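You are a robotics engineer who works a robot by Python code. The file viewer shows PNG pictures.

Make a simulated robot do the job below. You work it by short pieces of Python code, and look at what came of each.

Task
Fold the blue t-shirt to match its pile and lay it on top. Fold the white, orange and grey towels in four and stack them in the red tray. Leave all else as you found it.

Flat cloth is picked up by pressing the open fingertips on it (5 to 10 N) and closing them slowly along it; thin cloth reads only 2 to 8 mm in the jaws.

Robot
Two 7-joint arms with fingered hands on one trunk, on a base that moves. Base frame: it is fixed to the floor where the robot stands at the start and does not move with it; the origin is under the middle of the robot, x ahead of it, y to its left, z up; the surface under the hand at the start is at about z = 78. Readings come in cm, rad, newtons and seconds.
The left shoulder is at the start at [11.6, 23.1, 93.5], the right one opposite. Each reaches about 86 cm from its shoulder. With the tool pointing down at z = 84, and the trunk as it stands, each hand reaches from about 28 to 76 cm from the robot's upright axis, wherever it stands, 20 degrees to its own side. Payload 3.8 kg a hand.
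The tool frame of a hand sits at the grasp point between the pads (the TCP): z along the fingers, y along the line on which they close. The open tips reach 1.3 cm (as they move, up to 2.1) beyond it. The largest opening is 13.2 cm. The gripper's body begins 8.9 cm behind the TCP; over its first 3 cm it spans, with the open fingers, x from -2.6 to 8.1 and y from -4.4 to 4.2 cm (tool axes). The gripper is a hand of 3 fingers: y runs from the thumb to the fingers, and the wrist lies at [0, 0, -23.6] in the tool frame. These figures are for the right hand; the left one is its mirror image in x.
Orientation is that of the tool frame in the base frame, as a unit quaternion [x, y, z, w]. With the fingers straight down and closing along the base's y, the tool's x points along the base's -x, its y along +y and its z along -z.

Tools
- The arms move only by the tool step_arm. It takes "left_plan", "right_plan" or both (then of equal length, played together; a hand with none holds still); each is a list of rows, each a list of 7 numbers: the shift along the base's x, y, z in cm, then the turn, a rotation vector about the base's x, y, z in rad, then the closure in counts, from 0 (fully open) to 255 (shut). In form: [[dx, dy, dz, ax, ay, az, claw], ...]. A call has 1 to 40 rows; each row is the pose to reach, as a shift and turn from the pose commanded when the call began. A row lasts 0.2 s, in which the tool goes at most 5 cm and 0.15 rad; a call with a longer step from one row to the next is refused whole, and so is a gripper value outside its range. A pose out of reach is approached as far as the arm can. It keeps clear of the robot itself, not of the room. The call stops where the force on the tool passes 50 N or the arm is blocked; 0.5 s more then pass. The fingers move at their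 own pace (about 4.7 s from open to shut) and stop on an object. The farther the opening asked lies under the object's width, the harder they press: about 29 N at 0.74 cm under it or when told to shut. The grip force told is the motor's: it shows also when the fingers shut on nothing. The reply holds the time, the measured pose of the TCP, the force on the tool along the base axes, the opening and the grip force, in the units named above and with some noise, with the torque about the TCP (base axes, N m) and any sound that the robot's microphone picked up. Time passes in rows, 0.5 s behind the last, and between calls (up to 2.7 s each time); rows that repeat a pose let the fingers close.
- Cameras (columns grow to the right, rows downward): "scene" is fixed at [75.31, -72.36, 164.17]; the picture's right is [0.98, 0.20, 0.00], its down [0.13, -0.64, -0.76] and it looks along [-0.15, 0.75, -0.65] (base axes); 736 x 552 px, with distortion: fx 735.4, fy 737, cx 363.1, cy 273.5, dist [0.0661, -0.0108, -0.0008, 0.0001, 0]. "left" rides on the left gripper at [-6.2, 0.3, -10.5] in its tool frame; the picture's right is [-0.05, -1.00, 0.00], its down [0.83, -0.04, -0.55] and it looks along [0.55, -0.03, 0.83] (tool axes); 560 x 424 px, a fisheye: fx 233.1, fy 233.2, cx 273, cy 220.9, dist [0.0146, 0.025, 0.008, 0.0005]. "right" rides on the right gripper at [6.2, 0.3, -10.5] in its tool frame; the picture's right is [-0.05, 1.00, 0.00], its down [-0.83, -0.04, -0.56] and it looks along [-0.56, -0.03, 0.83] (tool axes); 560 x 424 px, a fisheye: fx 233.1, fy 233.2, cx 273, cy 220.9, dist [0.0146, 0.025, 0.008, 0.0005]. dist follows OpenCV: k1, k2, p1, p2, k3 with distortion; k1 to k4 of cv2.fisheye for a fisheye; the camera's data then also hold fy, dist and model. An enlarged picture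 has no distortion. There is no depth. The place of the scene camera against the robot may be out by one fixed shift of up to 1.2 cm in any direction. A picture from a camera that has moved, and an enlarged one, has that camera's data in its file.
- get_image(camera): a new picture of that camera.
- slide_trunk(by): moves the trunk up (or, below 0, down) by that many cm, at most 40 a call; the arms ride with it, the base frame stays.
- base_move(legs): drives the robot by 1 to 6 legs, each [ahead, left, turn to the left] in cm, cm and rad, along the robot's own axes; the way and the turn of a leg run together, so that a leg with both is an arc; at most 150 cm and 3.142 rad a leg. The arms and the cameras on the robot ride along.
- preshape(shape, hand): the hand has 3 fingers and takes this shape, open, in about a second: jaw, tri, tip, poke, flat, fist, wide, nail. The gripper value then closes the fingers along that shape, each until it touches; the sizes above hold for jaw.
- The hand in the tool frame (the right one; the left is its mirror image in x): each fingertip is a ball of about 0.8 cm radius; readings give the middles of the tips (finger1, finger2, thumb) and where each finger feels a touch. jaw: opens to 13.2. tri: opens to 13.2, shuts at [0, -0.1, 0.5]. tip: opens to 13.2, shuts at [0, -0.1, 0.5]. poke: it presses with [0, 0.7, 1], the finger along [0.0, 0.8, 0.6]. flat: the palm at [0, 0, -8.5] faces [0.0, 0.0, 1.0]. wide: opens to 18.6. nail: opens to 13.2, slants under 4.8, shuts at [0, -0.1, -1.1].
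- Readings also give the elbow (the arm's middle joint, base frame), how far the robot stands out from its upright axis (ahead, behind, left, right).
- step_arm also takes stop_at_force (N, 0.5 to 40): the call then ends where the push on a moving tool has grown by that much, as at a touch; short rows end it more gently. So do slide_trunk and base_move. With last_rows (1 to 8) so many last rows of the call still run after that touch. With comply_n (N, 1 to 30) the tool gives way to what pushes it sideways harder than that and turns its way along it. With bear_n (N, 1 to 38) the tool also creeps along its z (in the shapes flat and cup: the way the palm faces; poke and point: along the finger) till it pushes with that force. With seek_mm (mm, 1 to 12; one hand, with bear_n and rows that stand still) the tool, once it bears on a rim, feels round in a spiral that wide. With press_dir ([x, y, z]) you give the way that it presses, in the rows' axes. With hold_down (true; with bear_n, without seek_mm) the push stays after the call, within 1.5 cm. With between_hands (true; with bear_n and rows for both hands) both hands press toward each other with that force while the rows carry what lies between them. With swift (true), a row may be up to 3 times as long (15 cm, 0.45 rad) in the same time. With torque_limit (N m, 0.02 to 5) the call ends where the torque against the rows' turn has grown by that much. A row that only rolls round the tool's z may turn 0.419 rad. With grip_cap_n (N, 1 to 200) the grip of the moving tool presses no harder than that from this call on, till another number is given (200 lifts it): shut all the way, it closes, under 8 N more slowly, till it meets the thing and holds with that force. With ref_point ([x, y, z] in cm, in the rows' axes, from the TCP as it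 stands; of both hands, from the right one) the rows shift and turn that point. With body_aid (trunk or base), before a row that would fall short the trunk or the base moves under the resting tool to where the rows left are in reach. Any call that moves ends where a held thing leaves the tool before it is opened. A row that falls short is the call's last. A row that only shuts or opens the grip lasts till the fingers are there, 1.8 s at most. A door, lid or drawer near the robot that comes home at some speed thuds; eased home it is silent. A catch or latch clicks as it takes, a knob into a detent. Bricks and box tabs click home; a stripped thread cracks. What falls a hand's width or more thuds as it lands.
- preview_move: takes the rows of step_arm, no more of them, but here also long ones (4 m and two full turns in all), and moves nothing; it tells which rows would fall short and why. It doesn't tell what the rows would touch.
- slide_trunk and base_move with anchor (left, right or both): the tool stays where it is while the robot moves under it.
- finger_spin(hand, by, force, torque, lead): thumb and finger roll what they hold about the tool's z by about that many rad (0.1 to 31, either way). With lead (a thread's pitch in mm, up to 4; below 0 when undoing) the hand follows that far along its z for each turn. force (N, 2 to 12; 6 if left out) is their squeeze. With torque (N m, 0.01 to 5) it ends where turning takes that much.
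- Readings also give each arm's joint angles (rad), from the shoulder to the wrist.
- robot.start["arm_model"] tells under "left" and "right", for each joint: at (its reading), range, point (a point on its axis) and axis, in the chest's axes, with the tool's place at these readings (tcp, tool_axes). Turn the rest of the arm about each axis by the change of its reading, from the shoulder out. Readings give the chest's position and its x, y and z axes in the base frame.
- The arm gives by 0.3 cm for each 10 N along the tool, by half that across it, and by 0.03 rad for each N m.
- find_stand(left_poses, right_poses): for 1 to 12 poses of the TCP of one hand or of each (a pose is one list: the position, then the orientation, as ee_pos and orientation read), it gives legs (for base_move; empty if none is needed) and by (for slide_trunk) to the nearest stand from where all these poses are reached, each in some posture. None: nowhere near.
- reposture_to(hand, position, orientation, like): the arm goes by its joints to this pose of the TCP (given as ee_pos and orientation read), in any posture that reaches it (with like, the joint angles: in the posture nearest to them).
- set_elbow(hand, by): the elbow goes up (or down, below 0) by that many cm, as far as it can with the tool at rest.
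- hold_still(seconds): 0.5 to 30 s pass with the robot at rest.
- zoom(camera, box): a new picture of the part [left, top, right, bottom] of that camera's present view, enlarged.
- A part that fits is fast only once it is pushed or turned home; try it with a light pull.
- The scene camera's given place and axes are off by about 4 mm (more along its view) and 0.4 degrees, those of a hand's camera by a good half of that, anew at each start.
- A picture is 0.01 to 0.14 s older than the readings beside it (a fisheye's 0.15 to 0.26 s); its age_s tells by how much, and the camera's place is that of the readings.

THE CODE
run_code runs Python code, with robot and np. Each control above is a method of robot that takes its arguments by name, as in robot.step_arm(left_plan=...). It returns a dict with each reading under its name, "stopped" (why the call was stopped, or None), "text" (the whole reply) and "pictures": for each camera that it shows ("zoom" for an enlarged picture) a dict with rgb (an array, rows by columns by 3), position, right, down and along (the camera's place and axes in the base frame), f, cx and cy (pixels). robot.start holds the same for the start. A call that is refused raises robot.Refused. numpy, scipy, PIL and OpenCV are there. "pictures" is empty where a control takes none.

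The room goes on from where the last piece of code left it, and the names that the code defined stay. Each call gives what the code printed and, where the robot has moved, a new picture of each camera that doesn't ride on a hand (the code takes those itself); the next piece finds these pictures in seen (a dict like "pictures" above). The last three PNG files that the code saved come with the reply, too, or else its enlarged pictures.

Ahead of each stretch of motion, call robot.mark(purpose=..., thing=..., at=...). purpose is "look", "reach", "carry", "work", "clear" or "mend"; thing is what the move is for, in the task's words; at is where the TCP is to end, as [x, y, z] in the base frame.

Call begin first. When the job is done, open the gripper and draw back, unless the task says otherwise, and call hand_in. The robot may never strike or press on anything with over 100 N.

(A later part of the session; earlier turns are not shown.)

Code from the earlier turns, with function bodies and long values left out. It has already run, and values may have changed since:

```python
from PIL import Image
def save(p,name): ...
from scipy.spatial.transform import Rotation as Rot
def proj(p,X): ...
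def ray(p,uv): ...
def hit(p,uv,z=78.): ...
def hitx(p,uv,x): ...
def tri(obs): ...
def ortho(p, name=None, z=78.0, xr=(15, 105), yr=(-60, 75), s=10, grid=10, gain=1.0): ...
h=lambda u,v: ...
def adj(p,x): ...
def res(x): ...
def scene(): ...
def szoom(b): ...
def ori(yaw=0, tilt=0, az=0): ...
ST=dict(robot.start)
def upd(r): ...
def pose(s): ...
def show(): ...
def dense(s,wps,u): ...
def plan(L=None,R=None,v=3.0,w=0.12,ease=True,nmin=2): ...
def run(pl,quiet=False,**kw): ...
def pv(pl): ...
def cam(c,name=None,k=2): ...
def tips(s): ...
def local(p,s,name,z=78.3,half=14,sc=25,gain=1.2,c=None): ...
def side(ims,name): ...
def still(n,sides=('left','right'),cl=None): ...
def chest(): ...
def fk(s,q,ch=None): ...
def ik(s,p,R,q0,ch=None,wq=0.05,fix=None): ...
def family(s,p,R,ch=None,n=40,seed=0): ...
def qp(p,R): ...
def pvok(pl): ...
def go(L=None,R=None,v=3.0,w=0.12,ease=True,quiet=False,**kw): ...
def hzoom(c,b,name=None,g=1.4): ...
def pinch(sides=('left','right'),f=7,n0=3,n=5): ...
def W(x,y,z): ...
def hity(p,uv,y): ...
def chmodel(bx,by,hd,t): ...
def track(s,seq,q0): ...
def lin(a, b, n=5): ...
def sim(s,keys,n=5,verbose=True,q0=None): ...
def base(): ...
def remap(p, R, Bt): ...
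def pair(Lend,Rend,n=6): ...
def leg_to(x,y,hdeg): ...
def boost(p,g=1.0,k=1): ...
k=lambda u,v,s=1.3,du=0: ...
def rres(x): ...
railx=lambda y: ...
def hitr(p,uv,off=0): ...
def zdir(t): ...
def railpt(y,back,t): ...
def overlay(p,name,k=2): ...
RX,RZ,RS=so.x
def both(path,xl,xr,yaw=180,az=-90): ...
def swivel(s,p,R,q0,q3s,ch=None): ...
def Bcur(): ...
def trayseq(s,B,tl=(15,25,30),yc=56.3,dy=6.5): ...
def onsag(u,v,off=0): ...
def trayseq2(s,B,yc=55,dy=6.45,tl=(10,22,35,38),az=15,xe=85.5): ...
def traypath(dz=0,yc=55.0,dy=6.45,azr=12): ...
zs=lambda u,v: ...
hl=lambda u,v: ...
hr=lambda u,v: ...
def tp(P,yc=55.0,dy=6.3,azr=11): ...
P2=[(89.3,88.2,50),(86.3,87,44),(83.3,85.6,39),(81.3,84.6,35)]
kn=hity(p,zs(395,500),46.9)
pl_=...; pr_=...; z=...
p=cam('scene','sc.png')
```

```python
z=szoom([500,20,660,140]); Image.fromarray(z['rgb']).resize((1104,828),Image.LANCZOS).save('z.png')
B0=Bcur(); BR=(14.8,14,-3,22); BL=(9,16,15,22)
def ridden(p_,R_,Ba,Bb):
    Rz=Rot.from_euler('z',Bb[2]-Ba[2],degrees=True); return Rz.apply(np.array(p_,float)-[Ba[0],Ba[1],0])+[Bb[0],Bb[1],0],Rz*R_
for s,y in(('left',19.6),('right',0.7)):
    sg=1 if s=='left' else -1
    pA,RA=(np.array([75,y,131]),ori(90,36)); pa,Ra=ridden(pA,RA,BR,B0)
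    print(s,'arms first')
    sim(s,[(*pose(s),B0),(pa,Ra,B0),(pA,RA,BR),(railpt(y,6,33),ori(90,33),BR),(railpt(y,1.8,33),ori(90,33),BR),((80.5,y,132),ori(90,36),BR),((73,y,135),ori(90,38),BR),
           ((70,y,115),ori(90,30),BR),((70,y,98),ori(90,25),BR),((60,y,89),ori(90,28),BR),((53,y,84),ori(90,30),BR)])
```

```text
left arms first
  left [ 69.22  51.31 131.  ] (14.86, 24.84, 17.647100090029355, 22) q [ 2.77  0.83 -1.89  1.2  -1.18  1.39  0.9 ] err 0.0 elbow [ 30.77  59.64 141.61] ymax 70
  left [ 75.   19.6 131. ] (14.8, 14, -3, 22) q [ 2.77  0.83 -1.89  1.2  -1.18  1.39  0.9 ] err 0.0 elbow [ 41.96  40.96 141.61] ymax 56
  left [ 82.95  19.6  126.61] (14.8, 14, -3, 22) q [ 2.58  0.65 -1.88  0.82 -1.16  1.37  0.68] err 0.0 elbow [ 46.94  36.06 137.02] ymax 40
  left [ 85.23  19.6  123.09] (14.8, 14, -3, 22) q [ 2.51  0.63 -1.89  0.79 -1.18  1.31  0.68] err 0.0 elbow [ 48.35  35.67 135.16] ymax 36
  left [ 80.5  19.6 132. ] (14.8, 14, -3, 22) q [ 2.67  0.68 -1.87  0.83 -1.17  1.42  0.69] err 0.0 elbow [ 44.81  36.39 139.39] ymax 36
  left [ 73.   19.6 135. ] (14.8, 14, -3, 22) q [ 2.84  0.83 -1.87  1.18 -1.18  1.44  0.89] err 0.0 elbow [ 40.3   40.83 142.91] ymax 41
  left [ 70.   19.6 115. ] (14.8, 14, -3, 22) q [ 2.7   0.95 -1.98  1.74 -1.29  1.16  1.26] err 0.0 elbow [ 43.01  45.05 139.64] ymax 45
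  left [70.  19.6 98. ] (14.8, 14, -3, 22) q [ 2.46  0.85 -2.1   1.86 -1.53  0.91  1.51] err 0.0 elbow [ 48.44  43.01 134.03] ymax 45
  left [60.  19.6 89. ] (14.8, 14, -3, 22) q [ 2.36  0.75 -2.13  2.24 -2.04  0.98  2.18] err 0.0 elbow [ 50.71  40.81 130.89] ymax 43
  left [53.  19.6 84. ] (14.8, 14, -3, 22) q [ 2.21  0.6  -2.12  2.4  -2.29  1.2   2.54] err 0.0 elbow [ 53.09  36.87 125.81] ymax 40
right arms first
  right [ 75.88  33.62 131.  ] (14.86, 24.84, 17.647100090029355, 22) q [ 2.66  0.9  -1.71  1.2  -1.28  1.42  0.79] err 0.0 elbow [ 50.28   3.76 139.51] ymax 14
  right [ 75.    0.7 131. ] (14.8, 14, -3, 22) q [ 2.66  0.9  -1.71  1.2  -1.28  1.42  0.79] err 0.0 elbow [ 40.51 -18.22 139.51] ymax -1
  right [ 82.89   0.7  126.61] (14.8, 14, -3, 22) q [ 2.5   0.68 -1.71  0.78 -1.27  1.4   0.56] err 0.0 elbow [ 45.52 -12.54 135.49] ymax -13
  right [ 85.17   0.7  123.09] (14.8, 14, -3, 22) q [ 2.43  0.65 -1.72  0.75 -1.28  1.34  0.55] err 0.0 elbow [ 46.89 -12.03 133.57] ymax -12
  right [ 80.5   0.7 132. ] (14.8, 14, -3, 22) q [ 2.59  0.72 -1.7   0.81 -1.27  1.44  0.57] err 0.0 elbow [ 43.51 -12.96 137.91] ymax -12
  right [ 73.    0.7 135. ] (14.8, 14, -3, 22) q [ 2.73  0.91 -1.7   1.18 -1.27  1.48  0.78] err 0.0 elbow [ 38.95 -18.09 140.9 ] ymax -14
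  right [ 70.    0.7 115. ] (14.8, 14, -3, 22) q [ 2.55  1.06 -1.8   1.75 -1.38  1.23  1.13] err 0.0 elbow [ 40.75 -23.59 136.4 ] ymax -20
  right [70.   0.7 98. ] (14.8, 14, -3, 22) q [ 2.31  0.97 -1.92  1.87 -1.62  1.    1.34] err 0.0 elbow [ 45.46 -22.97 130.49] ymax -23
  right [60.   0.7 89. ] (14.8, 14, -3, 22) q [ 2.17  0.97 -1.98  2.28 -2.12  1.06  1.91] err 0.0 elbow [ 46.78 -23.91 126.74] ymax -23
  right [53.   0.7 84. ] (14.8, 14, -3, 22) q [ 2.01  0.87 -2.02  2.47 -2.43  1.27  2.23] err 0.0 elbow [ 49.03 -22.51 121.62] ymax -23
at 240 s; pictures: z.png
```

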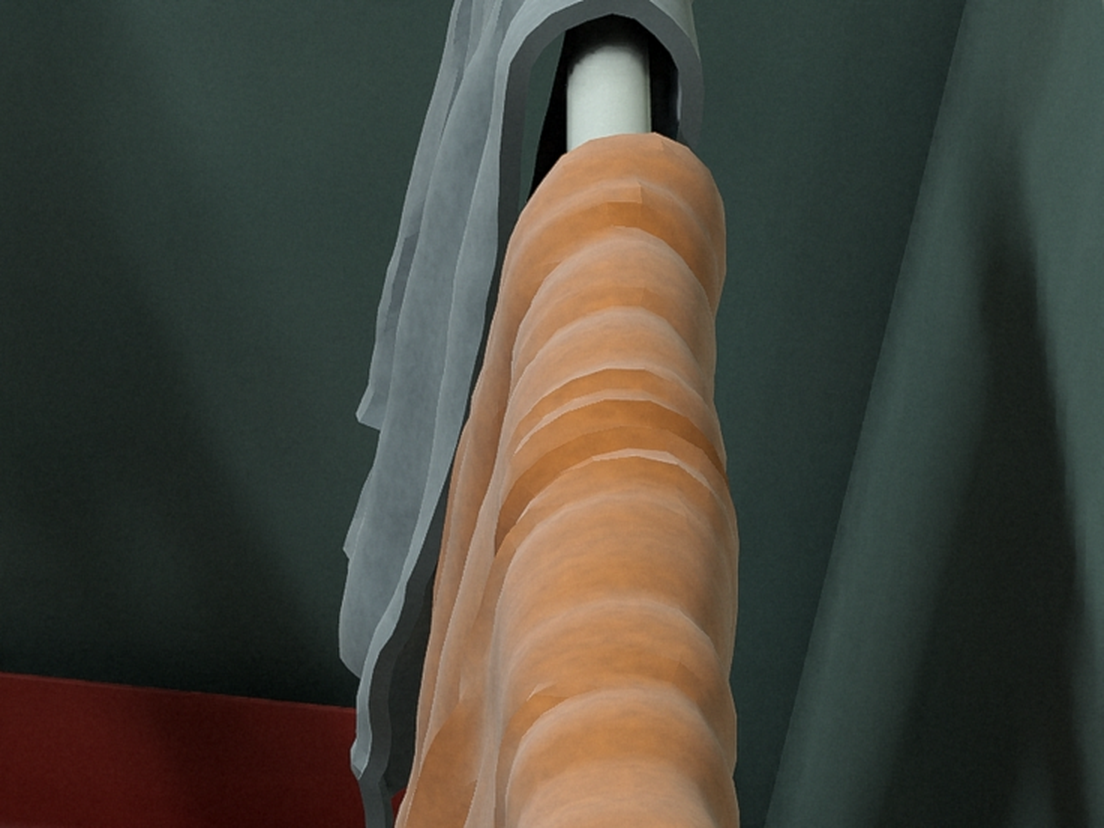

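```python
BT=(14.8,25,18,22)
for BR in [(14.8,14,-3,22),(14.8,10,2,22)]:
  print(BR)
  for s,y,x2 in(('left',19.6,59.5),('right',0.7,72.5)):
    pA,RA=(np.array([75,y,131]),ori(90,36)); pa,Ra=ridden(pA,RA,BR,B0)
    sg=1 if s=='left' else -1
    ks=[(*pose(s),B0),(pa,Ra,B0),(pA,RA,BR),(railpt(y,1.8,33),ori(90,33),BR),((73,y,135),ori(90,38),BR),
           ((75,y,98),ori(90,25),BR),((66,y,90),ori(90,28),BR),((58,y,84),ori(90,30),BR),((58+(0 if sg>0 else 6),y,90),ori(120,10),BR),((x2,10,79.7),ori(180),BR),((x2,10,97),ori(180),BR),((66-sg*4.6,20+sg*4.6,98),ori(135),BR)]
    q=np.array(ST[s+'_joint angles'])
    for i,(a_,b__) in enumerate(zip(ks[:-1],ks[1:])):
        o=track(s,lin(a_,b__,5),q); q=o[-1][0]
        if i in(2,6,8,9,10): print('  ',s,np.array(b__[0]),q,'err %.1f'%max(x[1] for x in o),o[-1][2][3])
```

```text
(14.8, 14, -3, 22)
   left [ 85.23  19.6  123.09] [ 2.51  0.63 -1.89  0.79 -1.18  1.31  0.68] err 0.0 [ 48.35  35.67 135.15]
   left [58.  19.6 84. ] [ 2.21  0.67 -2.14  2.27 -2.26  1.09  2.37] err 0.0 [ 52.89  39.06 126.18]
   left [59.5 10.  79.7] [ 2.15  0.43 -2.08  1.59 -1.22  0.83  3.  ] err 0.0 [ 53.58  32.12 122.59]
   left [59.5 10.  97. ] [ 2.4   0.63 -1.91  1.66 -0.99  1.12  2.89] err 0.0 [ 50.3   36.05 132.12]
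   left [61.4 24.6 98. ] [ 2.32  1.05 -1.88  1.88 -1.14  1.22  1.96] err 0.0 [ 48.02  49.75 130.79]
   right [ 85.17   0.7  123.09] [ 2.43  0.65 -1.72  0.75 -1.28  1.34  0.55] err 0.0 [ 46.9  -12.03 133.57]
   right [58.   0.7 84. ] [ 2.03  0.9  -2.01  2.32 -2.36  1.15  2.08] err 0.0 [ 48.56 -23.23 122.24]
   right [72.5 10.  79.7] [ 1.87  0.41 -1.76  0.99 -1.3   1.18 -0.71] err 0.0 [ 52.28  -9.36 113.89]
   right [72.5 10.  97. ] [ 2.12  0.54 -1.66  1.07 -1.17  1.43 -0.7 ] err 0.0 [ 51.26 -10.87 123.58]
   right [70.6 15.4 98. ] [ 2.2   0.42 -1.72  1.03 -1.08  1.41  0.14] err 0.0 [ 50.75  -6.72 125.03]
(14.8, 10, 2, 22)
   left [ 85.23  19.6  123.09] [ 2.48  0.58 -1.86  0.7  -1.15  1.31  0.56] err 0.0 [ 46.98  32.85 134.24]
   left [58.  19.6 84. ] [ 2.18  0.72 -2.13  2.27 -2.31  1.06  2.26] err 0.0 [ 50.35  40.28 125.68]
   left [59.5 10.  79.7] [ 2.05  0.48 -1.94  1.61 -1.36  0.95  2.97] err 0.0 [ 52.37  33.69 120.15]
   left [59.5 10.  97. ] [ 2.3   0.66 -1.77  1.67 -1.11  1.22  2.87] err 0.0 [ 49.36  36.65 129.69]
   left [61.4 24.6 98. ] [ 2.2   1.06 -1.73  1.83 -1.21  1.31  1.88] err 0.0 [ 45.73  49.22 128.22]
   right [ 85.17   0.7  123.09] [ 2.46  0.72 -1.76  0.86 -1.3   1.34  0.67] err 0.0 [ 48.38 -15.15 134.44]
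   right [58.   0.7 84. ] [ 2.06  0.84 -2.02  2.33 -2.33  1.2   2.21] err 0.0 [ 52.21 -22.2  122.73]
   right [72.5 10.  79.7] [ 1.87  0.44 -1.77  1.03 -1.3   1.17 -0.61] err 0.0 [ 54.27 -11.06 114.28]
   right [72.5 10.  97. ] [ 2.12  0.57 -1.67  1.11 -1.17  1.42 -0.61] err 0.0 [ 53.24 -12.66 123.91]
   right [70.6 15.4 98. ] [ 2.2   0.44 -1.73  1.04 -1.07  1.4   0.22] err 0.0 [ 52.47  -8.13 125.21]
at 240 s; pictures: none, as the robot has not moved
```

```python
BR=(14.8,14,-3,22)
def layfr(c,a_deg):
    u=np.array([np.cos(np.radians(a_deg)),np.sin(np.radians(a_deg)),0]); v=np.array([-u[1],u[0],0])
    return lambda du,dv,z:np.array([c[0],c[1],z])+u*du+v*dv
F=layfr((79,4),-25)
for s,y,du in(('left',19.6,-16.7),('right',0.7,-3.5)):
    sg=1 if s=='left' else -1
    pA,RA=(np.array([75,y,131]),ori(90,36)); pa,Ra=ridden(pA,RA,BR,B0)
    ks=[(*pose(s),B0),(pa,Ra,B0),(pA,RA,BR),(railpt(y,1.8,33),ori(90,33),BR),((73,y,135),ori(90,38),BR),((70,y,115),ori(80,30,-10),BR),
           (F(-2,sg*9.5,98),ori(65,25,-25),BR),(F(-10,sg*9.5,90),ori(65,28,-25),BR),(F(-17.5,sg*9.5,84),ori(65,30,-25),BR),(F(-19 if sg>0 else -12,sg*7,89),ori(100,10,-25),BR),(F(du,0,79.7),ori(155),BR),(F(du,0,97),ori(155),BR)]
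    q=np.array(ST[s+'_joint angles'])
    for i,(a_,b__) in enumerate(zip(ks[:-1],ks[1:])):
        o=track(s,lin(a_,b__,5),q); q=o[-1][0]
        if i>=4: print('  ',s,np.array(b__[0]),q,'err %.1f'%max(x[1] for x in o),o[-1][2][3])
```

```text
left [ 70.   19.6 115. ] [ 2.67  1.01 -1.94  1.77 -1.29  1.11  1.08] err 0.0 [ 43.07  47.16 138.72]
   left [81.2  13.46 98.  ] [ 2.21  0.68 -1.89  1.26 -1.28  0.89  0.61] err 0.0 [ 52.67  39.15 126.81]
   left [73.95 16.84 90.  ] [ 2.21  0.82 -2.06  1.73 -1.73  0.66  1.13] err 0.0 [ 51.9   43.6  127.11]
   left [67.15 20.01 84.  ] [ 2.06  0.92 -2.06  2.03 -2.26  0.74  1.56] err 0.0 [ 51.9   47.79 123.32]
   left [64.74 18.37 89.  ] [ 2.15  0.86 -1.9   1.84 -1.46  0.96  1.59] err 0.0 [ 51.93  45.08 126.03]
   left [63.86 11.06 79.7 ] [ 2.02  0.49 -1.93  1.45 -1.29  0.99  2.44] err 0.0 [ 54.47  34.72 119.05]
   left [63.86 11.06 97.  ] [ 2.27  0.64 -1.79  1.51 -1.09  1.25  2.37] err 0.0 [ 52.05  37.37 128.59]
   right [ 70.    0.7 115. ] [ 2.58  0.99 -1.83  1.72 -1.39  1.29  1.31] err 0.0 [ 41.18 -21.67 137.19]
   right [73.17 -3.76 98.  ] [ 2.31  0.9  -1.98  1.69 -1.56  1.12  1.62] err 0.0 [ 46.42 -20.99 130.44]
   right [65.92 -0.38 90.  ] [ 2.26  0.81 -2.04  1.98 -1.85  1.1   2.1 ] err 0.0 [ 48.27 -18.69 128.41]
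   right [59.12  2.79 84.  ] [ 2.16  0.64 -2.05  2.13 -2.05  1.21  2.48] err 0.0 [ 50.67 -14.22 124.6 ]
   right [65.17  2.73 89.  ] [ 2.17  0.8  -1.91  1.76 -1.46  1.08  1.11] err 0.0 [ 49.09 -19.05 126.03]
   right [75.83  5.48 79.7 ] [ 1.83  0.42 -1.74  0.83 -1.27  1.22 -0.45] err 0.0 [ 52.22 -10.25 112.84]
   right [75.83  5.48 97.  ] [ 2.09  0.55 -1.66  0.92 -1.18  1.47 -0.43] err 0.0 [ 51.45 -11.76 122.57]
at 240 s; pictures: none, as the robot has not moved
```

```python
robot.mark(purpose='reach',thing='orange towel',at=[85.3,19.4,123.1])
yl,yr=19.4,0.8
pl0,Rl0=ridden((75,yl,131),ori(90,35),BR,B0); pr0,Rr0=ridden((75,yr,131),ori(90,35),BR,B0)
go(L=[((68.5,57,112),ori(98,22,10),128),(pl0,Rl0,120)],R=[((70.5,40.5,113),ori(98,22,10),128),(pr0,Rr0,120)],v=3.6,quiet=True)
print(ST['left_elbow'],ST['stopped'])
upd(robot.base_move(legs=[leg_to(*BR[:3])]))
go(L=[(railpt(yl,6,33),ori(90,33))],R=[(railpt(yr,6,33),ori(90,33))],v=2.5)
pl_=cam('left'); pr_=cam('right'); overlay(pl_,'l.png'); overlay(pr_,'r.png')
z=szoom([470,0,710,330]); Image.fromarray(z['rgb']).resize((1104,828),Image.LANCZOS).save('z.png')
```

```text
[31.2, 59.1, 141.19] None
t 247.2 stopped None base [14.6, 13.98, -0.055] chest [16.32, 14.09, 113.98] out [74.0, 28.0, 31.0, 32.0]
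  left [82.92, 19.46, 126.61] z [ 0.55 -0.   -0.84] y [-0.84  0.   -0.55] F [0.2, 0.0, -0.4] open 6.84 grip 0.1 
     elbow [46.9, 35.6, 136.49] q [2.564, 0.635, -1.855, 0.775, -1.182, 1.389, 0.667] tips [[-1.18, 4.2, 0.51], [1.17, 4.15, 0.45], [-0.01, -4.22, 0.37]]
  right [82.88, 0.86, 126.64] z [ 0.55 -0.   -0.84] y [-0.84 -0.   -0.55] F [-0.7, -0.4, 0.1] open 6.83 grip 0.1 
     elbow [45.5, -11.9, 134.99] q [2.487, 0.668, -1.677, 0.745, -1.297, 1.417, 0.545] tips [[1.24, 4.16, 0.5], [-1.26, 4.15, 0.45], [0.04, -4.32, 0.41]]
at 247 s; pictures: scene, l.png, r.png, z.png
```

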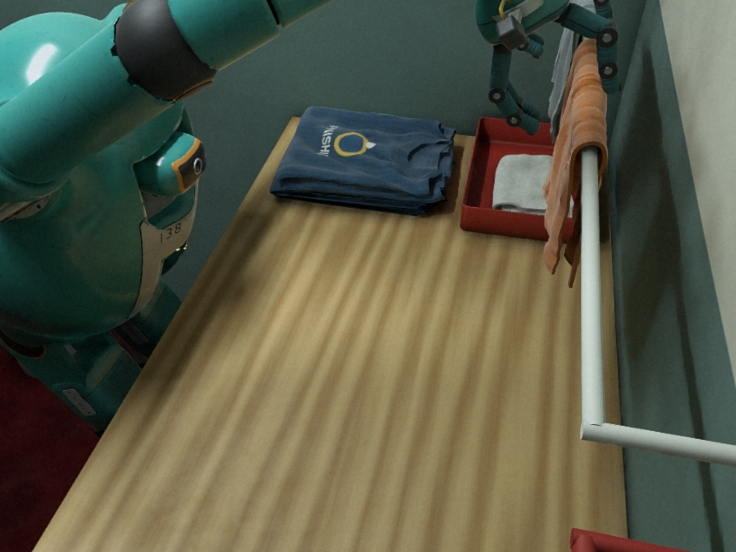

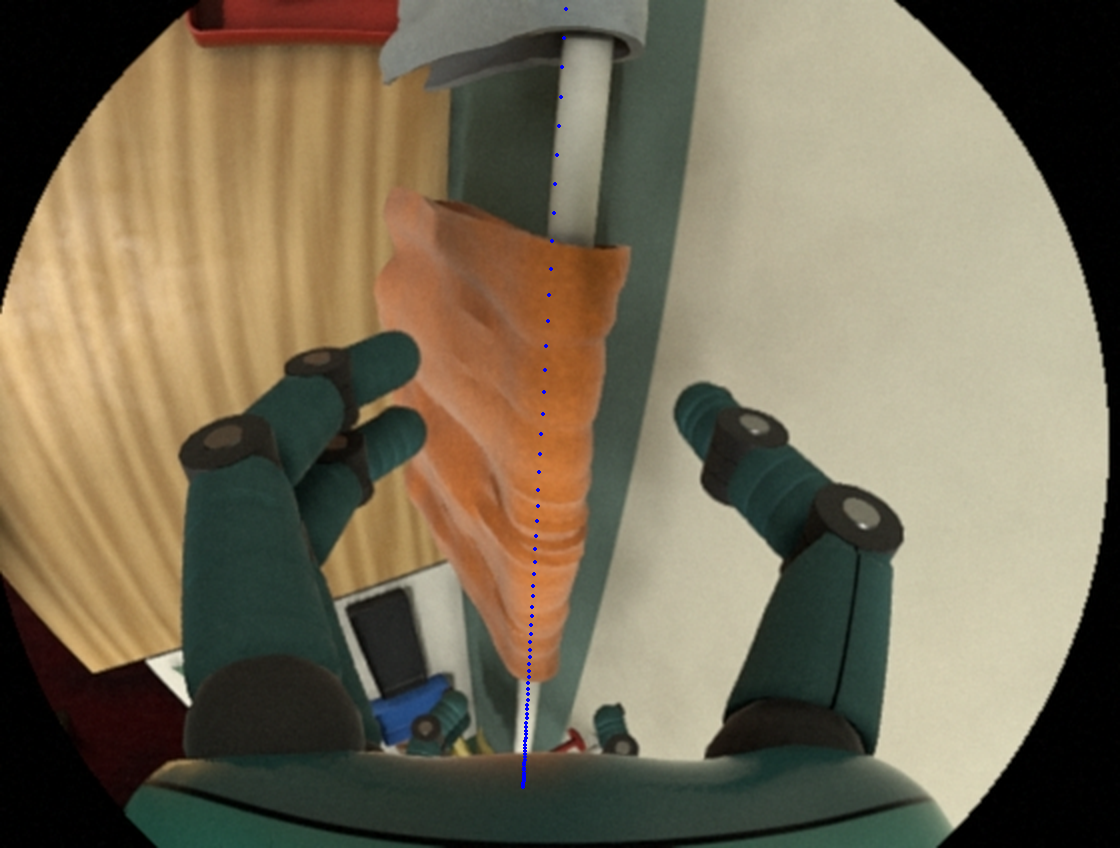

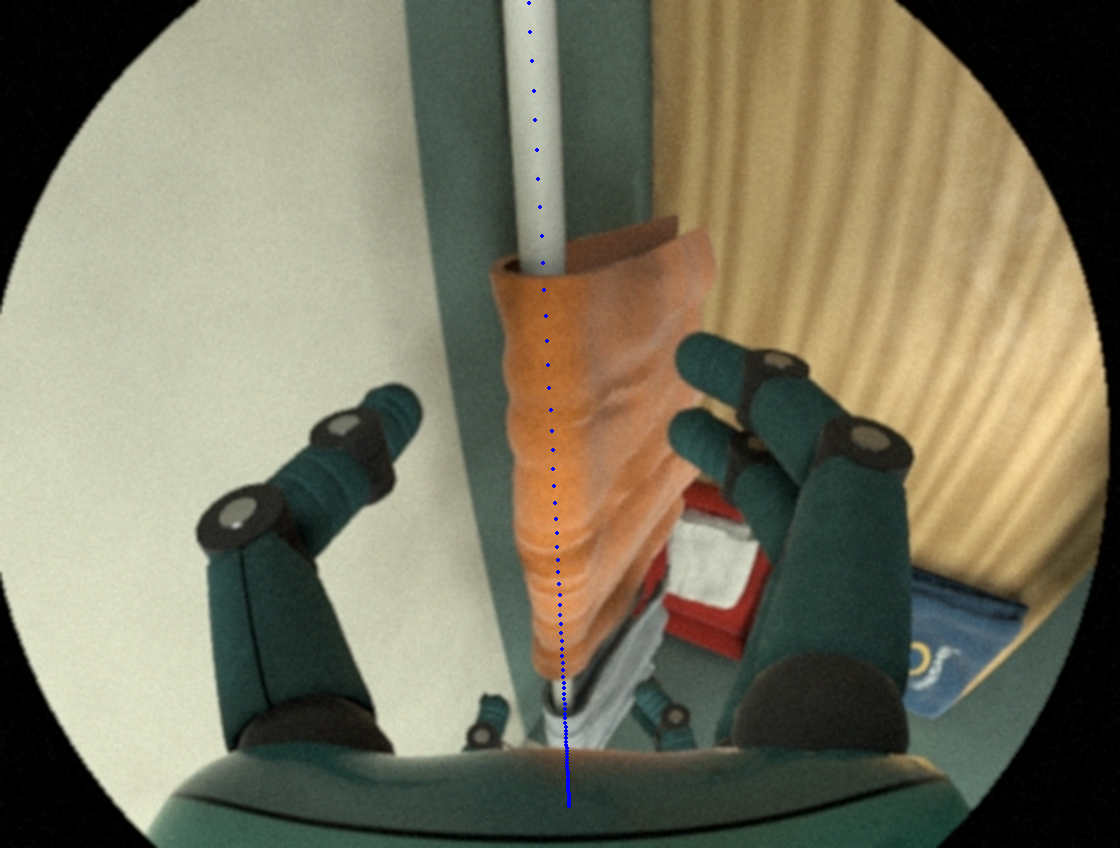

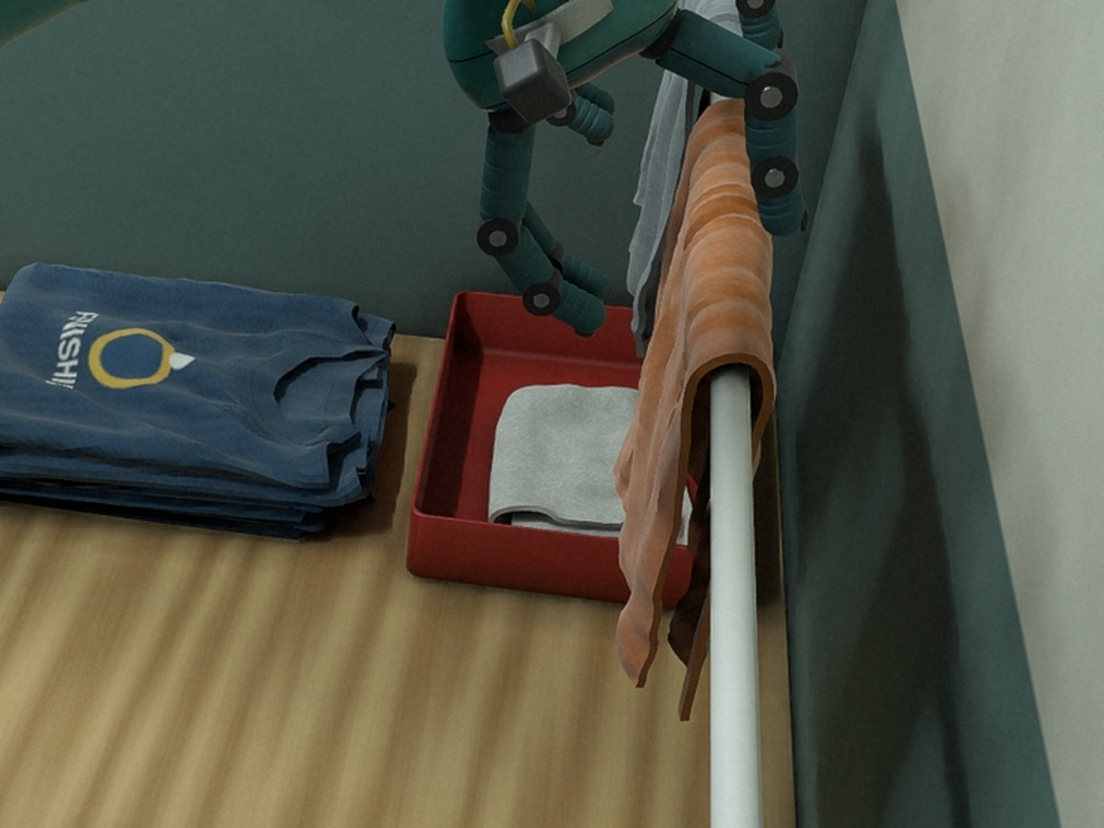

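```python
nrm=np.array([np.cos(np.radians(33)),0,np.sin(np.radians(33))]); zt=zdir(33)
def lat(p_,uv,depth=0):
    # point where the ray meets the plane through the model rail, square to the tool axis -> offset toward the thumb
    w=ray(p_,h(*uv)); c=p_['position']; o=np.array([RX,0,RZ])+zt*depth
    X=c+w*((o-c)@zt)/(w@zt); return round(float((X-np.array([railx(X[1]),X[1],RZ]))@nrm),2),round(float(X[1]),2)
print('L rail',[lat(pl_,u) for u in[(562,60),(611,60),(550,230),(596,230),(516,720),(538,720)]])
print('R rail',[lat(pr_,u) for u in[(503,10),(556,10),(519,250),(565,250)]])
print('L towel',[lat(pl_,u,-0.3) for u in[(630,250),(604,345),(594,450)]],'edge',lat(pl_,(575,246),-1.6))
print('R towel',[lat(pr_,u,-0.3) for u in[(492,272),(504,345),(508,430)]],'edge',lat(pr_,(545,277),-1.6))
for s,pp in(('left',pl_),('right',pr_)):
    print(s,proj(pp,np.array(tips(s)))*2+.5)
# hems
print('front hem',hity(z,((642+.5)/1.5-.5,(686+.5)/1.5-.5),-2.0),'back hem',hity(z,((686+.5)/1.5-.5,(720+.5)/1.5-.5),-2.0))
print(tri([(z,(642/1.5,686/1.5)),(pr_,h(706,228))]),tri([(z,(686/1.5,720/1.5)),(pr_,h(677,216))]))
```

```text
L rail [(-0.03, 29.24), (1.53, 29.37), (-0.1, 23.4), (1.48, 23.5), (-0.91, -14.52), (1.0, -14.35)]
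R rail [(0.83, -10.83), (-0.84, -10.71), (0.81, -2.53), (-0.79, -2.44)]
L towel [(2.69, 22.94), (2.14, 19.3), (2.26, 14.54)] edge (0.69, 23.15)
R towel [(1.79, -1.86), (1.6, 0.95), (1.78, 4.69)] edge (-0.07, -1.86)
left [[390.79 361.78]
 [401.18 437.03]
 [696.74 416.3 ]]
right [[700.38 363.2 ]
 [690.72 442.54]
 [393.   418.02]]
front hem [ 84.79  -2.   105.17] back hem [ 87.19  -2.   103.39]
(array([ 84.83,  -1.52, 104.75]), [np.float64(0.04750611736097854), np.float64(0.04750611736099387)]) (array([ 87.21,  -1.99, 103.37]), [np.float64(0.010756094135543261), np.float64(0.01075609413555335)])
at 247 s; pictures: none, as the robot has not moved
```

```python
print('front-left hem',tri([(z,(616/1.5,470/1.5)),(pl_,h(400,188))]))
OFF={'left':np.array([0.72,0,0]),'right':np.array([0,0,0])}; YS={'left':19.7,'right':1.2}
def Cs(s): return np.array([railx(YS[s]),YS[s],RZ])+OFF[s]
def tcp_for(s,al,Rr,half=3.5):
    al=np.radians(al); return Cs(s)-Rr*np.cos(al)*zt-Rr*np.sin(al)*nrm+half*nrm-0.5*zt
go(L=[(tcp_for('left',35,3.6),None,150),(tcp_for('left',42,2.4),None,150)],R=[(tcp_for('right',35,3.6),None,150),(tcp_for('right',42,2.4),None,150)],v=[1.3,0.6],stop_at_force=4)
z=szoom([470,0,710,330]); Image.fromarray(z['rgb']).resize((1104,828),Image.LANCZOS).save('z.png')
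pl_=cam('left'); pr_=cam('right'); side([boost(pl_,1.0,1.5),boost(pr_,1.0,1.5)],'hands.png')
```

```text
front-left hem (array([ 85.41,  23.9 , 100.75]), [np.float64(1.4848912098144211), np.float64(1.4848912098144404)])
t 250.1 stopped None base [14.6, 13.98, -0.055] chest [16.27, 14.09, 113.98] out [77.0, 28.0, 30.0, 30.0]
  left [87.2, 19.71, 124.51] z [ 0.55 -0.   -0.84] y [-0.84  0.   -0.55] F [-2.3, -0.1, 0.1] open 5.56 grip 0.1 
     elbow [49.21, 29.71, 131.79] q [2.436, 0.428, -1.831, 0.314, -1.173, 1.426, 0.431] tips [[-1.23, 3.56, 0.5], [1.17, 3.58, 0.49], [0.03, -3.64, 0.33]]
  right [86.5, 1.18, 124.51] z [ 0.55 -0.01 -0.84] y [-0.84 -0.   -0.55] F [-0.6, -0.4, 0.2] open 5.43 grip 0.1 
     elbow [47.59, -6.0, 131.61] q [2.409, 0.463, -1.663, 0.342, -1.29, 1.422, 0.342] tips [[1.08, 3.52, 0.5], [-1.16, 3.48, 0.52], [-0.07, -3.64, 0.37]]
at 251 s; pictures: scene, z.png, hands.png
```

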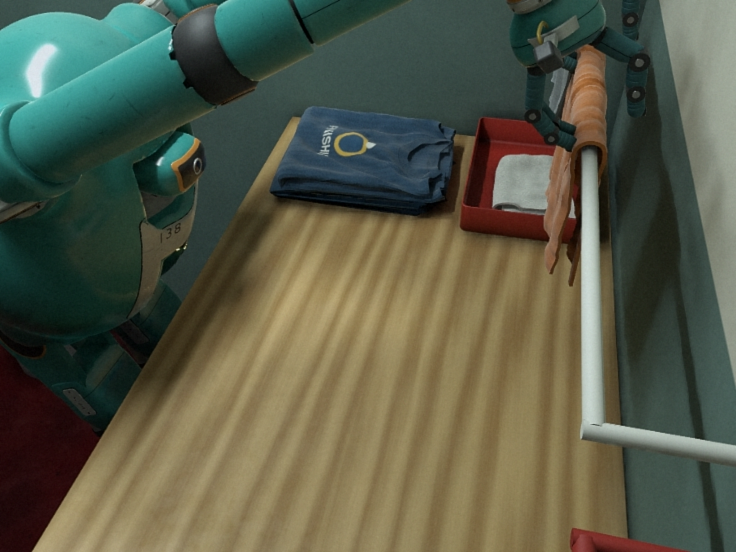

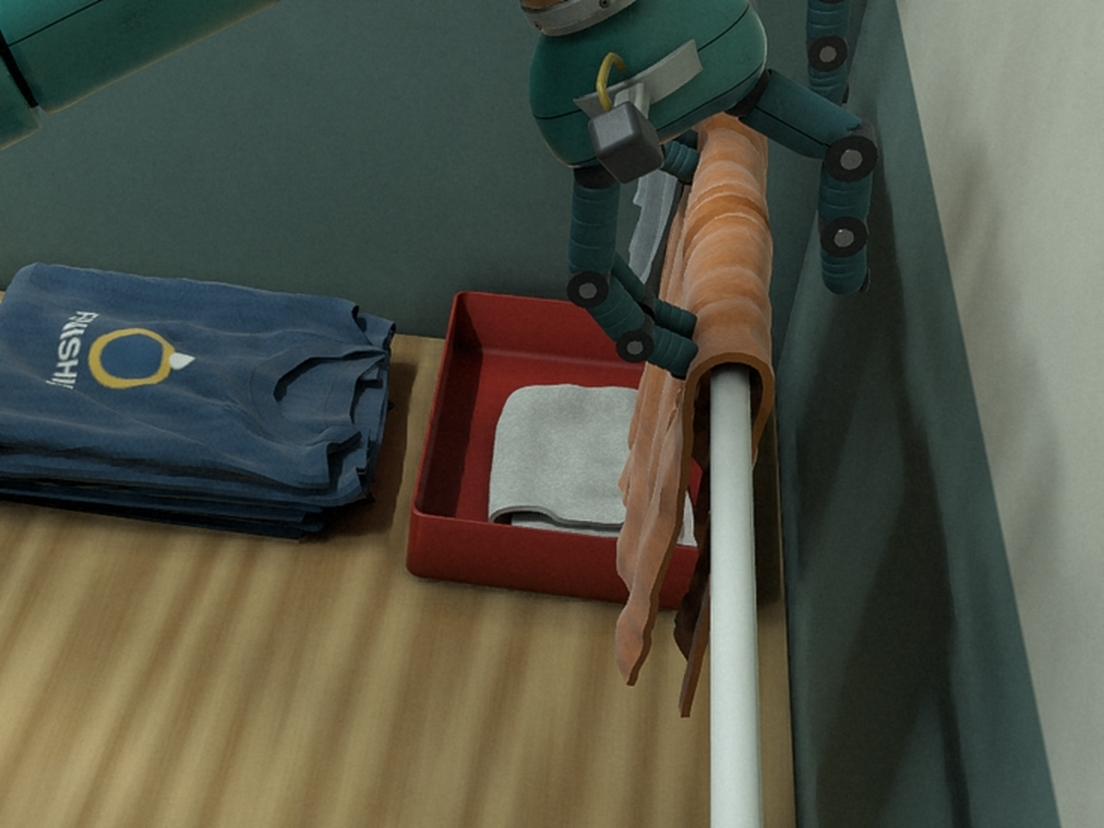

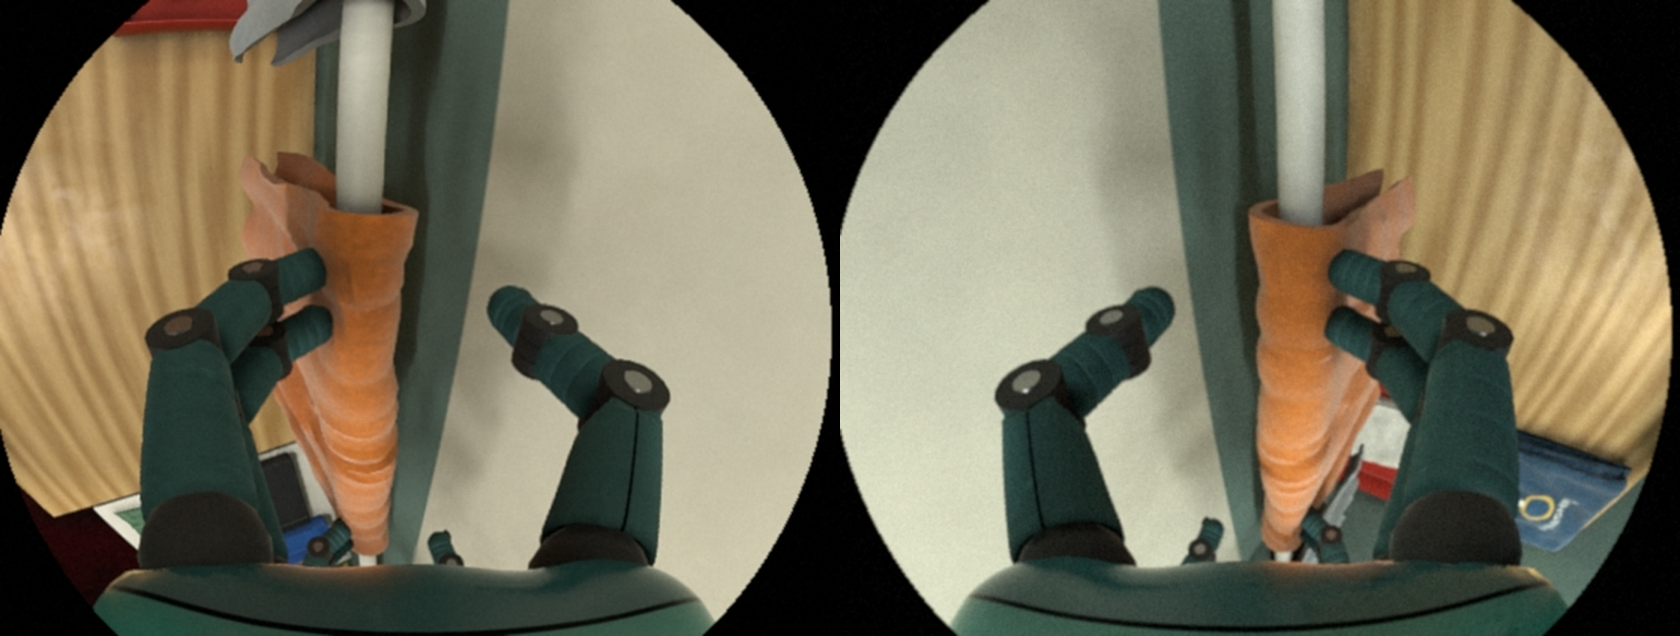

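```python
robot.mark(purpose='work',thing='orange towel',at=list(map(float,tcp_for('left',82,2.4))))
rows=[[0,0,0,0,0,0,150]]*2+[[*map(float,tcp_for('left',al,2.4)-tcp_for('left',42,2.4)),0,0,0,150] for al in np.linspace(42,84,7)[1:]]
pd=np.cos(np.radians(63))*zt+np.sin(np.radians(63))*nrm
pl={'left_plan':rows,'right_plan':rows}
if pvok(pl):
    run(pl,bear_n=3.5,press_dir=[float(v) for v in pd])
z=szoom([470,0,710,330]); Image.fromarray(z['rgb']).resize((1104,828),Image.LANCZOS).save('z.png')
pl_=cam('left'); pr_=cam('right'); side([boost(pl_,1.0,1.5),boost(pr_,1.0,1.5)],'hands.png')
```

```text
t 252.7 stopped None base [14.61, 13.97, -0.055] chest [16.31, 14.07, 113.98] out [78.0, 28.0, 30.0, 30.0]
  left [87.57, 19.73, 122.89] z [ 0.55  0.   -0.84] y [-0.84  0.   -0.55] F [-0.5, 0.3, -1.0] open 5.37 grip 0.0 
     elbow [49.39, 31.8, 132.1] q [2.433, 0.494, -1.84, 0.469, -1.185, 1.367, 0.51] tips [[-1.2, 3.54, 0.56], [1.19, 3.35, 0.48], [0.03, -3.64, 0.33]]
  right [87.07, 1.18, 122.79] z [ 0.55 -0.   -0.84] y [-0.84 -0.   -0.55] F [-0.7, -0.2, 0.2] open 5.47 grip 0.1 
     elbow [47.9, -7.4, 131.3] q [2.388, 0.501, -1.669, 0.438, -1.299, 1.381, 0.394] tips [[1.08, 3.52, 0.5], [-1.16, 3.48, 0.52], [-0.07, -3.64, 0.37]]
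at 253 s; pictures: scene, z.png, hands.png
```

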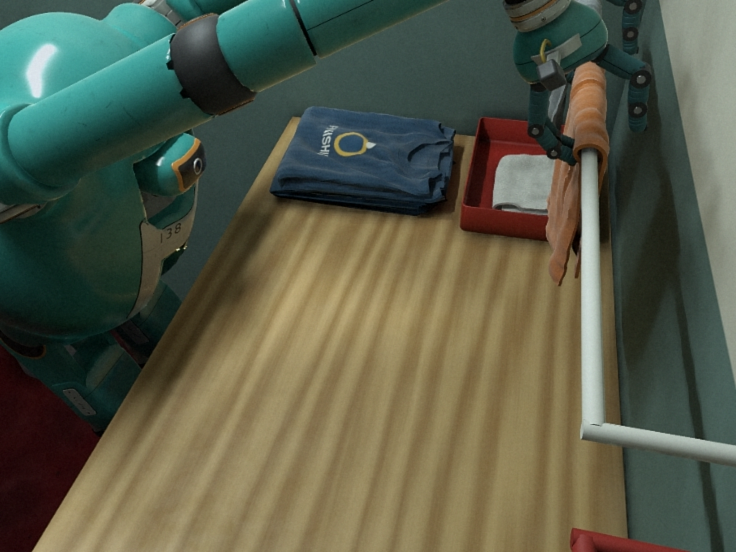

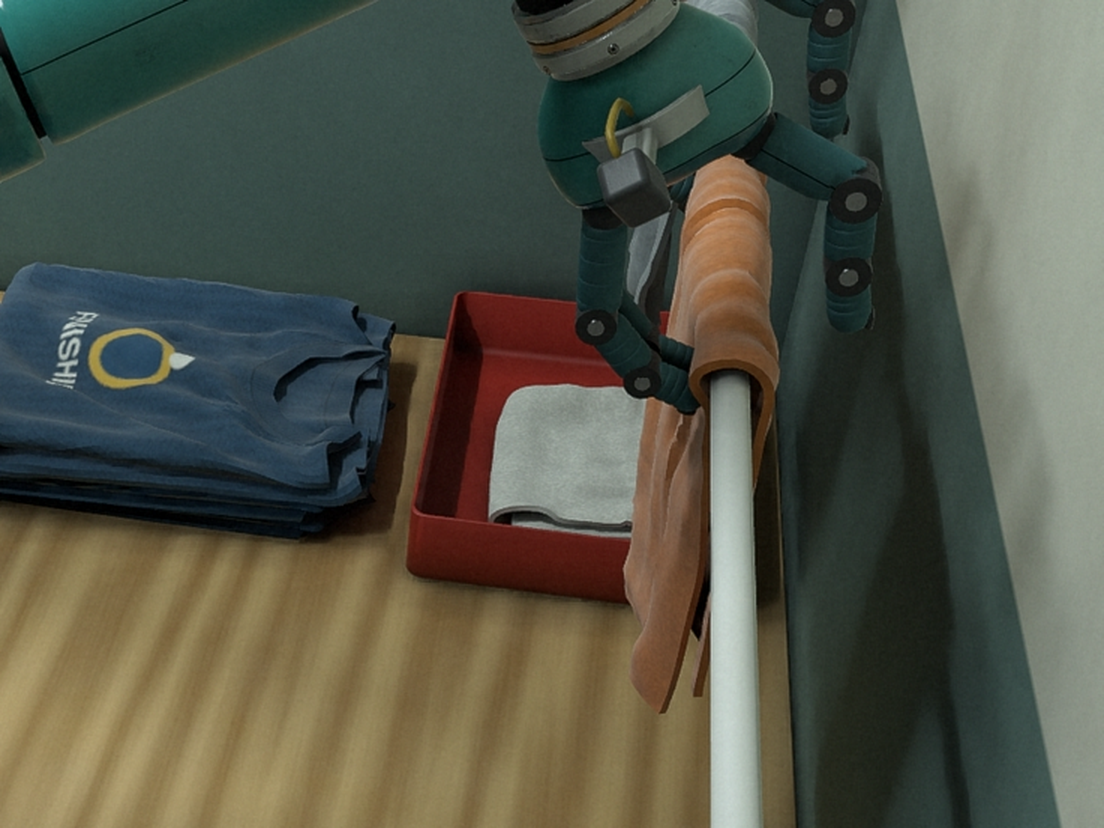

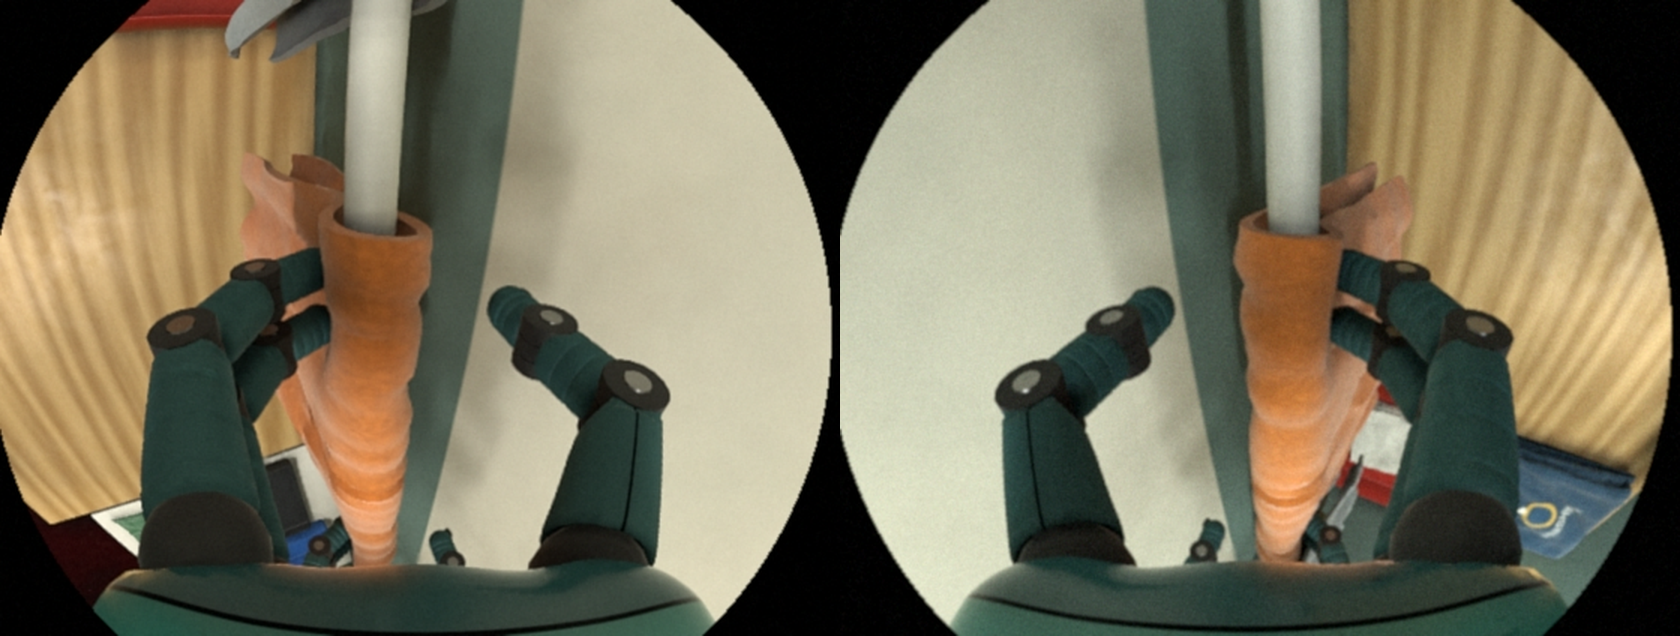

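```python
print('front',hity(z,(662/1.5,712/1.5),-1.7),'back',hity(z,(698/1.5,697/1.5),-2.0))
robot.mark(purpose='reach',thing='orange towel',at=list(map(float,Cs('left')-1.8*zt)))
go(L=[(Cs('left')-0.95*zt+0.15*nrm,),(Cs('left')-1.8*zt-0.1*nrm,)],R=[(Cs('right')-0.95*zt+0.15*nrm,),(Cs('right')-1.8*zt-0.05*nrm,)],v=0.7,quiet=True)
run(still(2,cl=[255,255]),grip_cap_n=9)
z=szoom([470,0,710,330]); Image.fromarray(z['rgb']).resize((1104,828),Image.LANCZOS).save('z.png')
pl_=cam('left'); pr_=cam('right'); side([boost(pl_,1.0,1.5),boost(pr_,1.0,1.5)],'hands.png')
```

```text
front [ 86.05  -1.7  103.44] back [ 87.49  -2.   104.91]
t 258.1 stopped None base [14.6, 13.98, -0.055] chest [16.07, 14.12, 113.95] out [74.0, 28.0, 30.0, 32.0]
  left [85.5, 19.65, 123.42] z [ 0.55 -0.   -0.84] y [-0.84  0.   -0.55] F [-5.3, 0.4, 5.3] open 1.14 grip 8.9 
     elbow [48.61, 34.8, 134.2] q [2.484, 0.595, -1.85, 0.7, -1.201, 1.335, 0.63] tips [[-1.21, 1.39, 0.48], [1.28, 1.43, 0.47], [-0.06, -1.02, 0.19]]
  right [84.65, 1.29, 123.34] z [ 0.55 -0.   -0.84] y [-0.84 -0.   -0.55] F [-6.2, -0.2, 2.5] open 0.48 grip 8.4 
     elbow [46.8, -11.3, 133.2] q [2.424, 0.634, -1.679, 0.717, -1.312, 1.361, 0.539] tips [[1.29, 1.0, 0.63], [-1.22, 1.09, 0.49], [-0.01, -1.19, 0.41]]
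at 259 s; pictures: scene, z.png, hands.png
```

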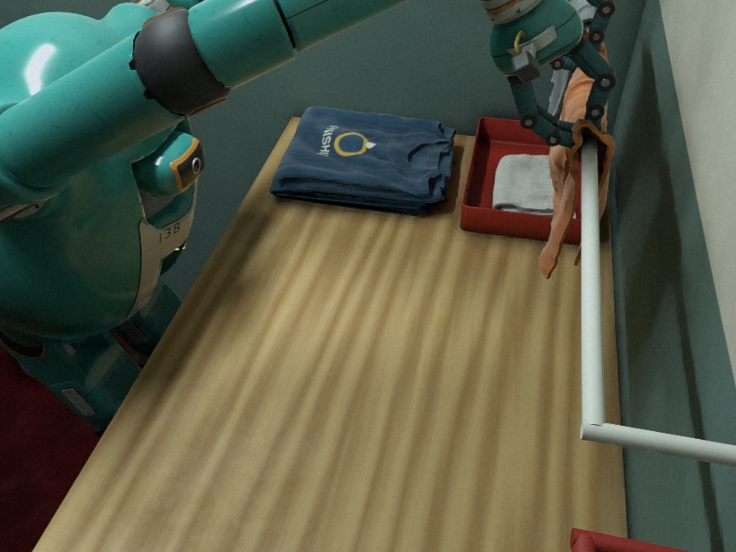

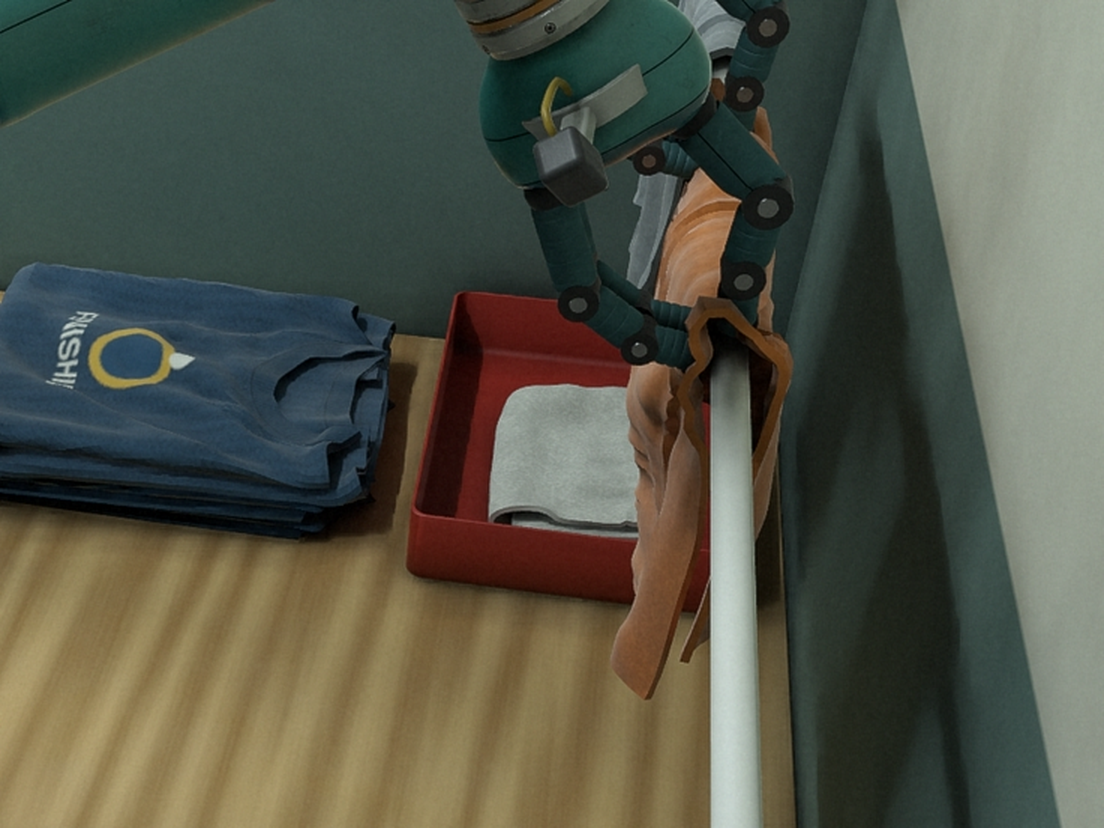

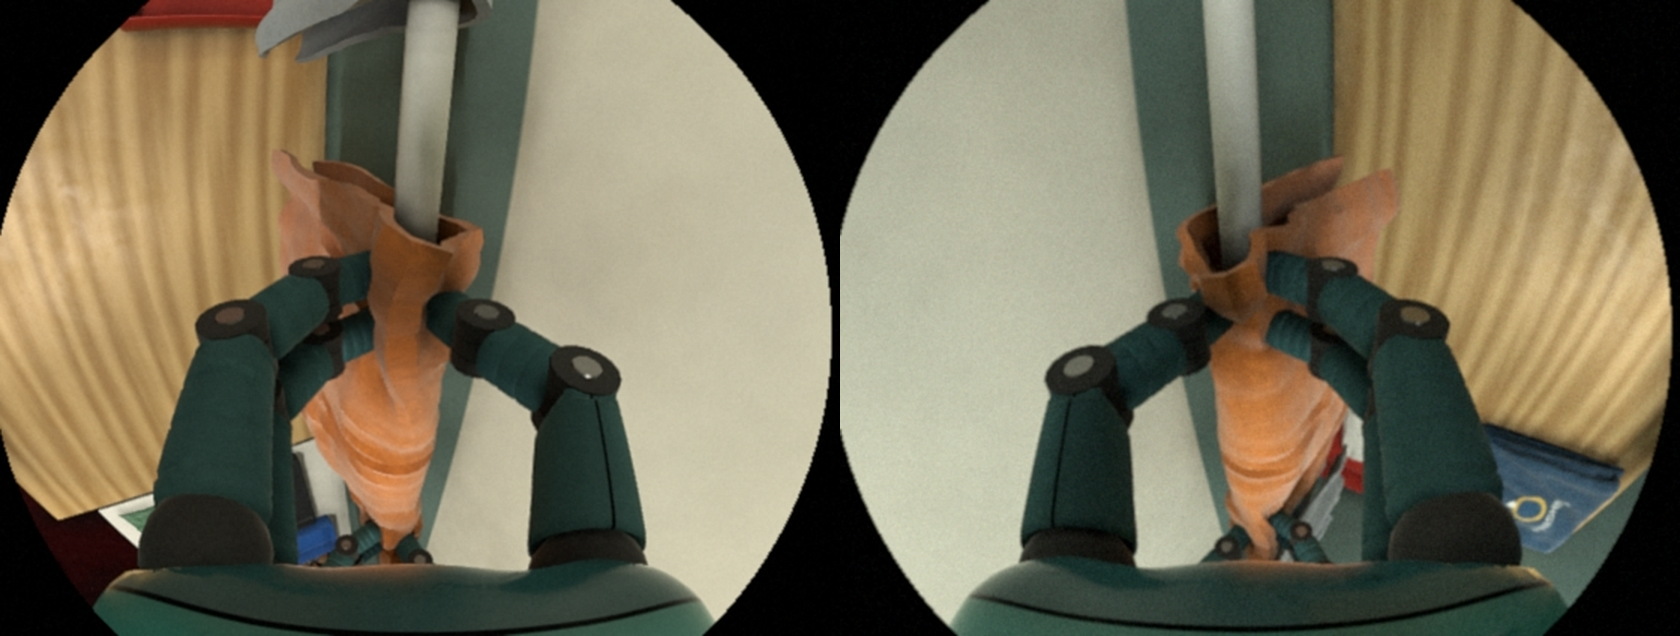

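```python
robot.mark(purpose='carry',thing='orange towel',at=[67,20,84])
def off(s,y):
    p0=pose(s)[0]
    return [(p0-2.5*zt,),((80.5+(0.4 if s=='left' else 0),y,132),ori(90,35)),((73,y,136),ori(90,38)),((68.5,y,131),ori(90,36))]
go(L=off('left',19.65),R=off('right',1.3),v=[0.9,2,2.2,2.2],grip_cap_n=200)
p=cam('scene','sc.png')
pl_=cam('left'); pr_=cam('right'); side([boost(pl_,1.0,1.5),boost(pr_,1.0,1.5)],'hands.png')
```

```text
t 262.3 stopped None base [14.6, 13.98, -0.055] chest [16.29, 14.13, 113.98] out [58.0, 28.0, 39.0, 42.0]
  left [68.86, 19.69, 130.58] z [ 0.58  0.   -0.81] y [-0.81 -0.01 -0.58] F [0.2, 0.0, -0.7] open 0.88 grip 29.3 
     elbow [41.8, 44.79, 140.51] q [2.71, 0.944, -1.625, 1.452, -1.328, 1.541, 1.101] tips [[-1.14, 1.11, 0.42], [1.21, 0.93, 0.38], [0.02, -0.69, 0.12]]
  right [68.94, 1.16, 130.78] z [ 0.58  0.   -0.81] y [-0.81 -0.   -0.58] F [-0.4, -0.5, -0.1] open 0.34 grip 29.0 
     elbow [37.89, -21.2, 140.0] q [2.704, 1.012, -1.648, 1.457, -1.299, 1.475, 0.939] tips [[1.17, 0.71, 0.52], [-1.2, 0.83, 0.3], [-0.01, -0.97, 0.27]]
at 263 s; pictures: scene, sc.png, hands.png
```

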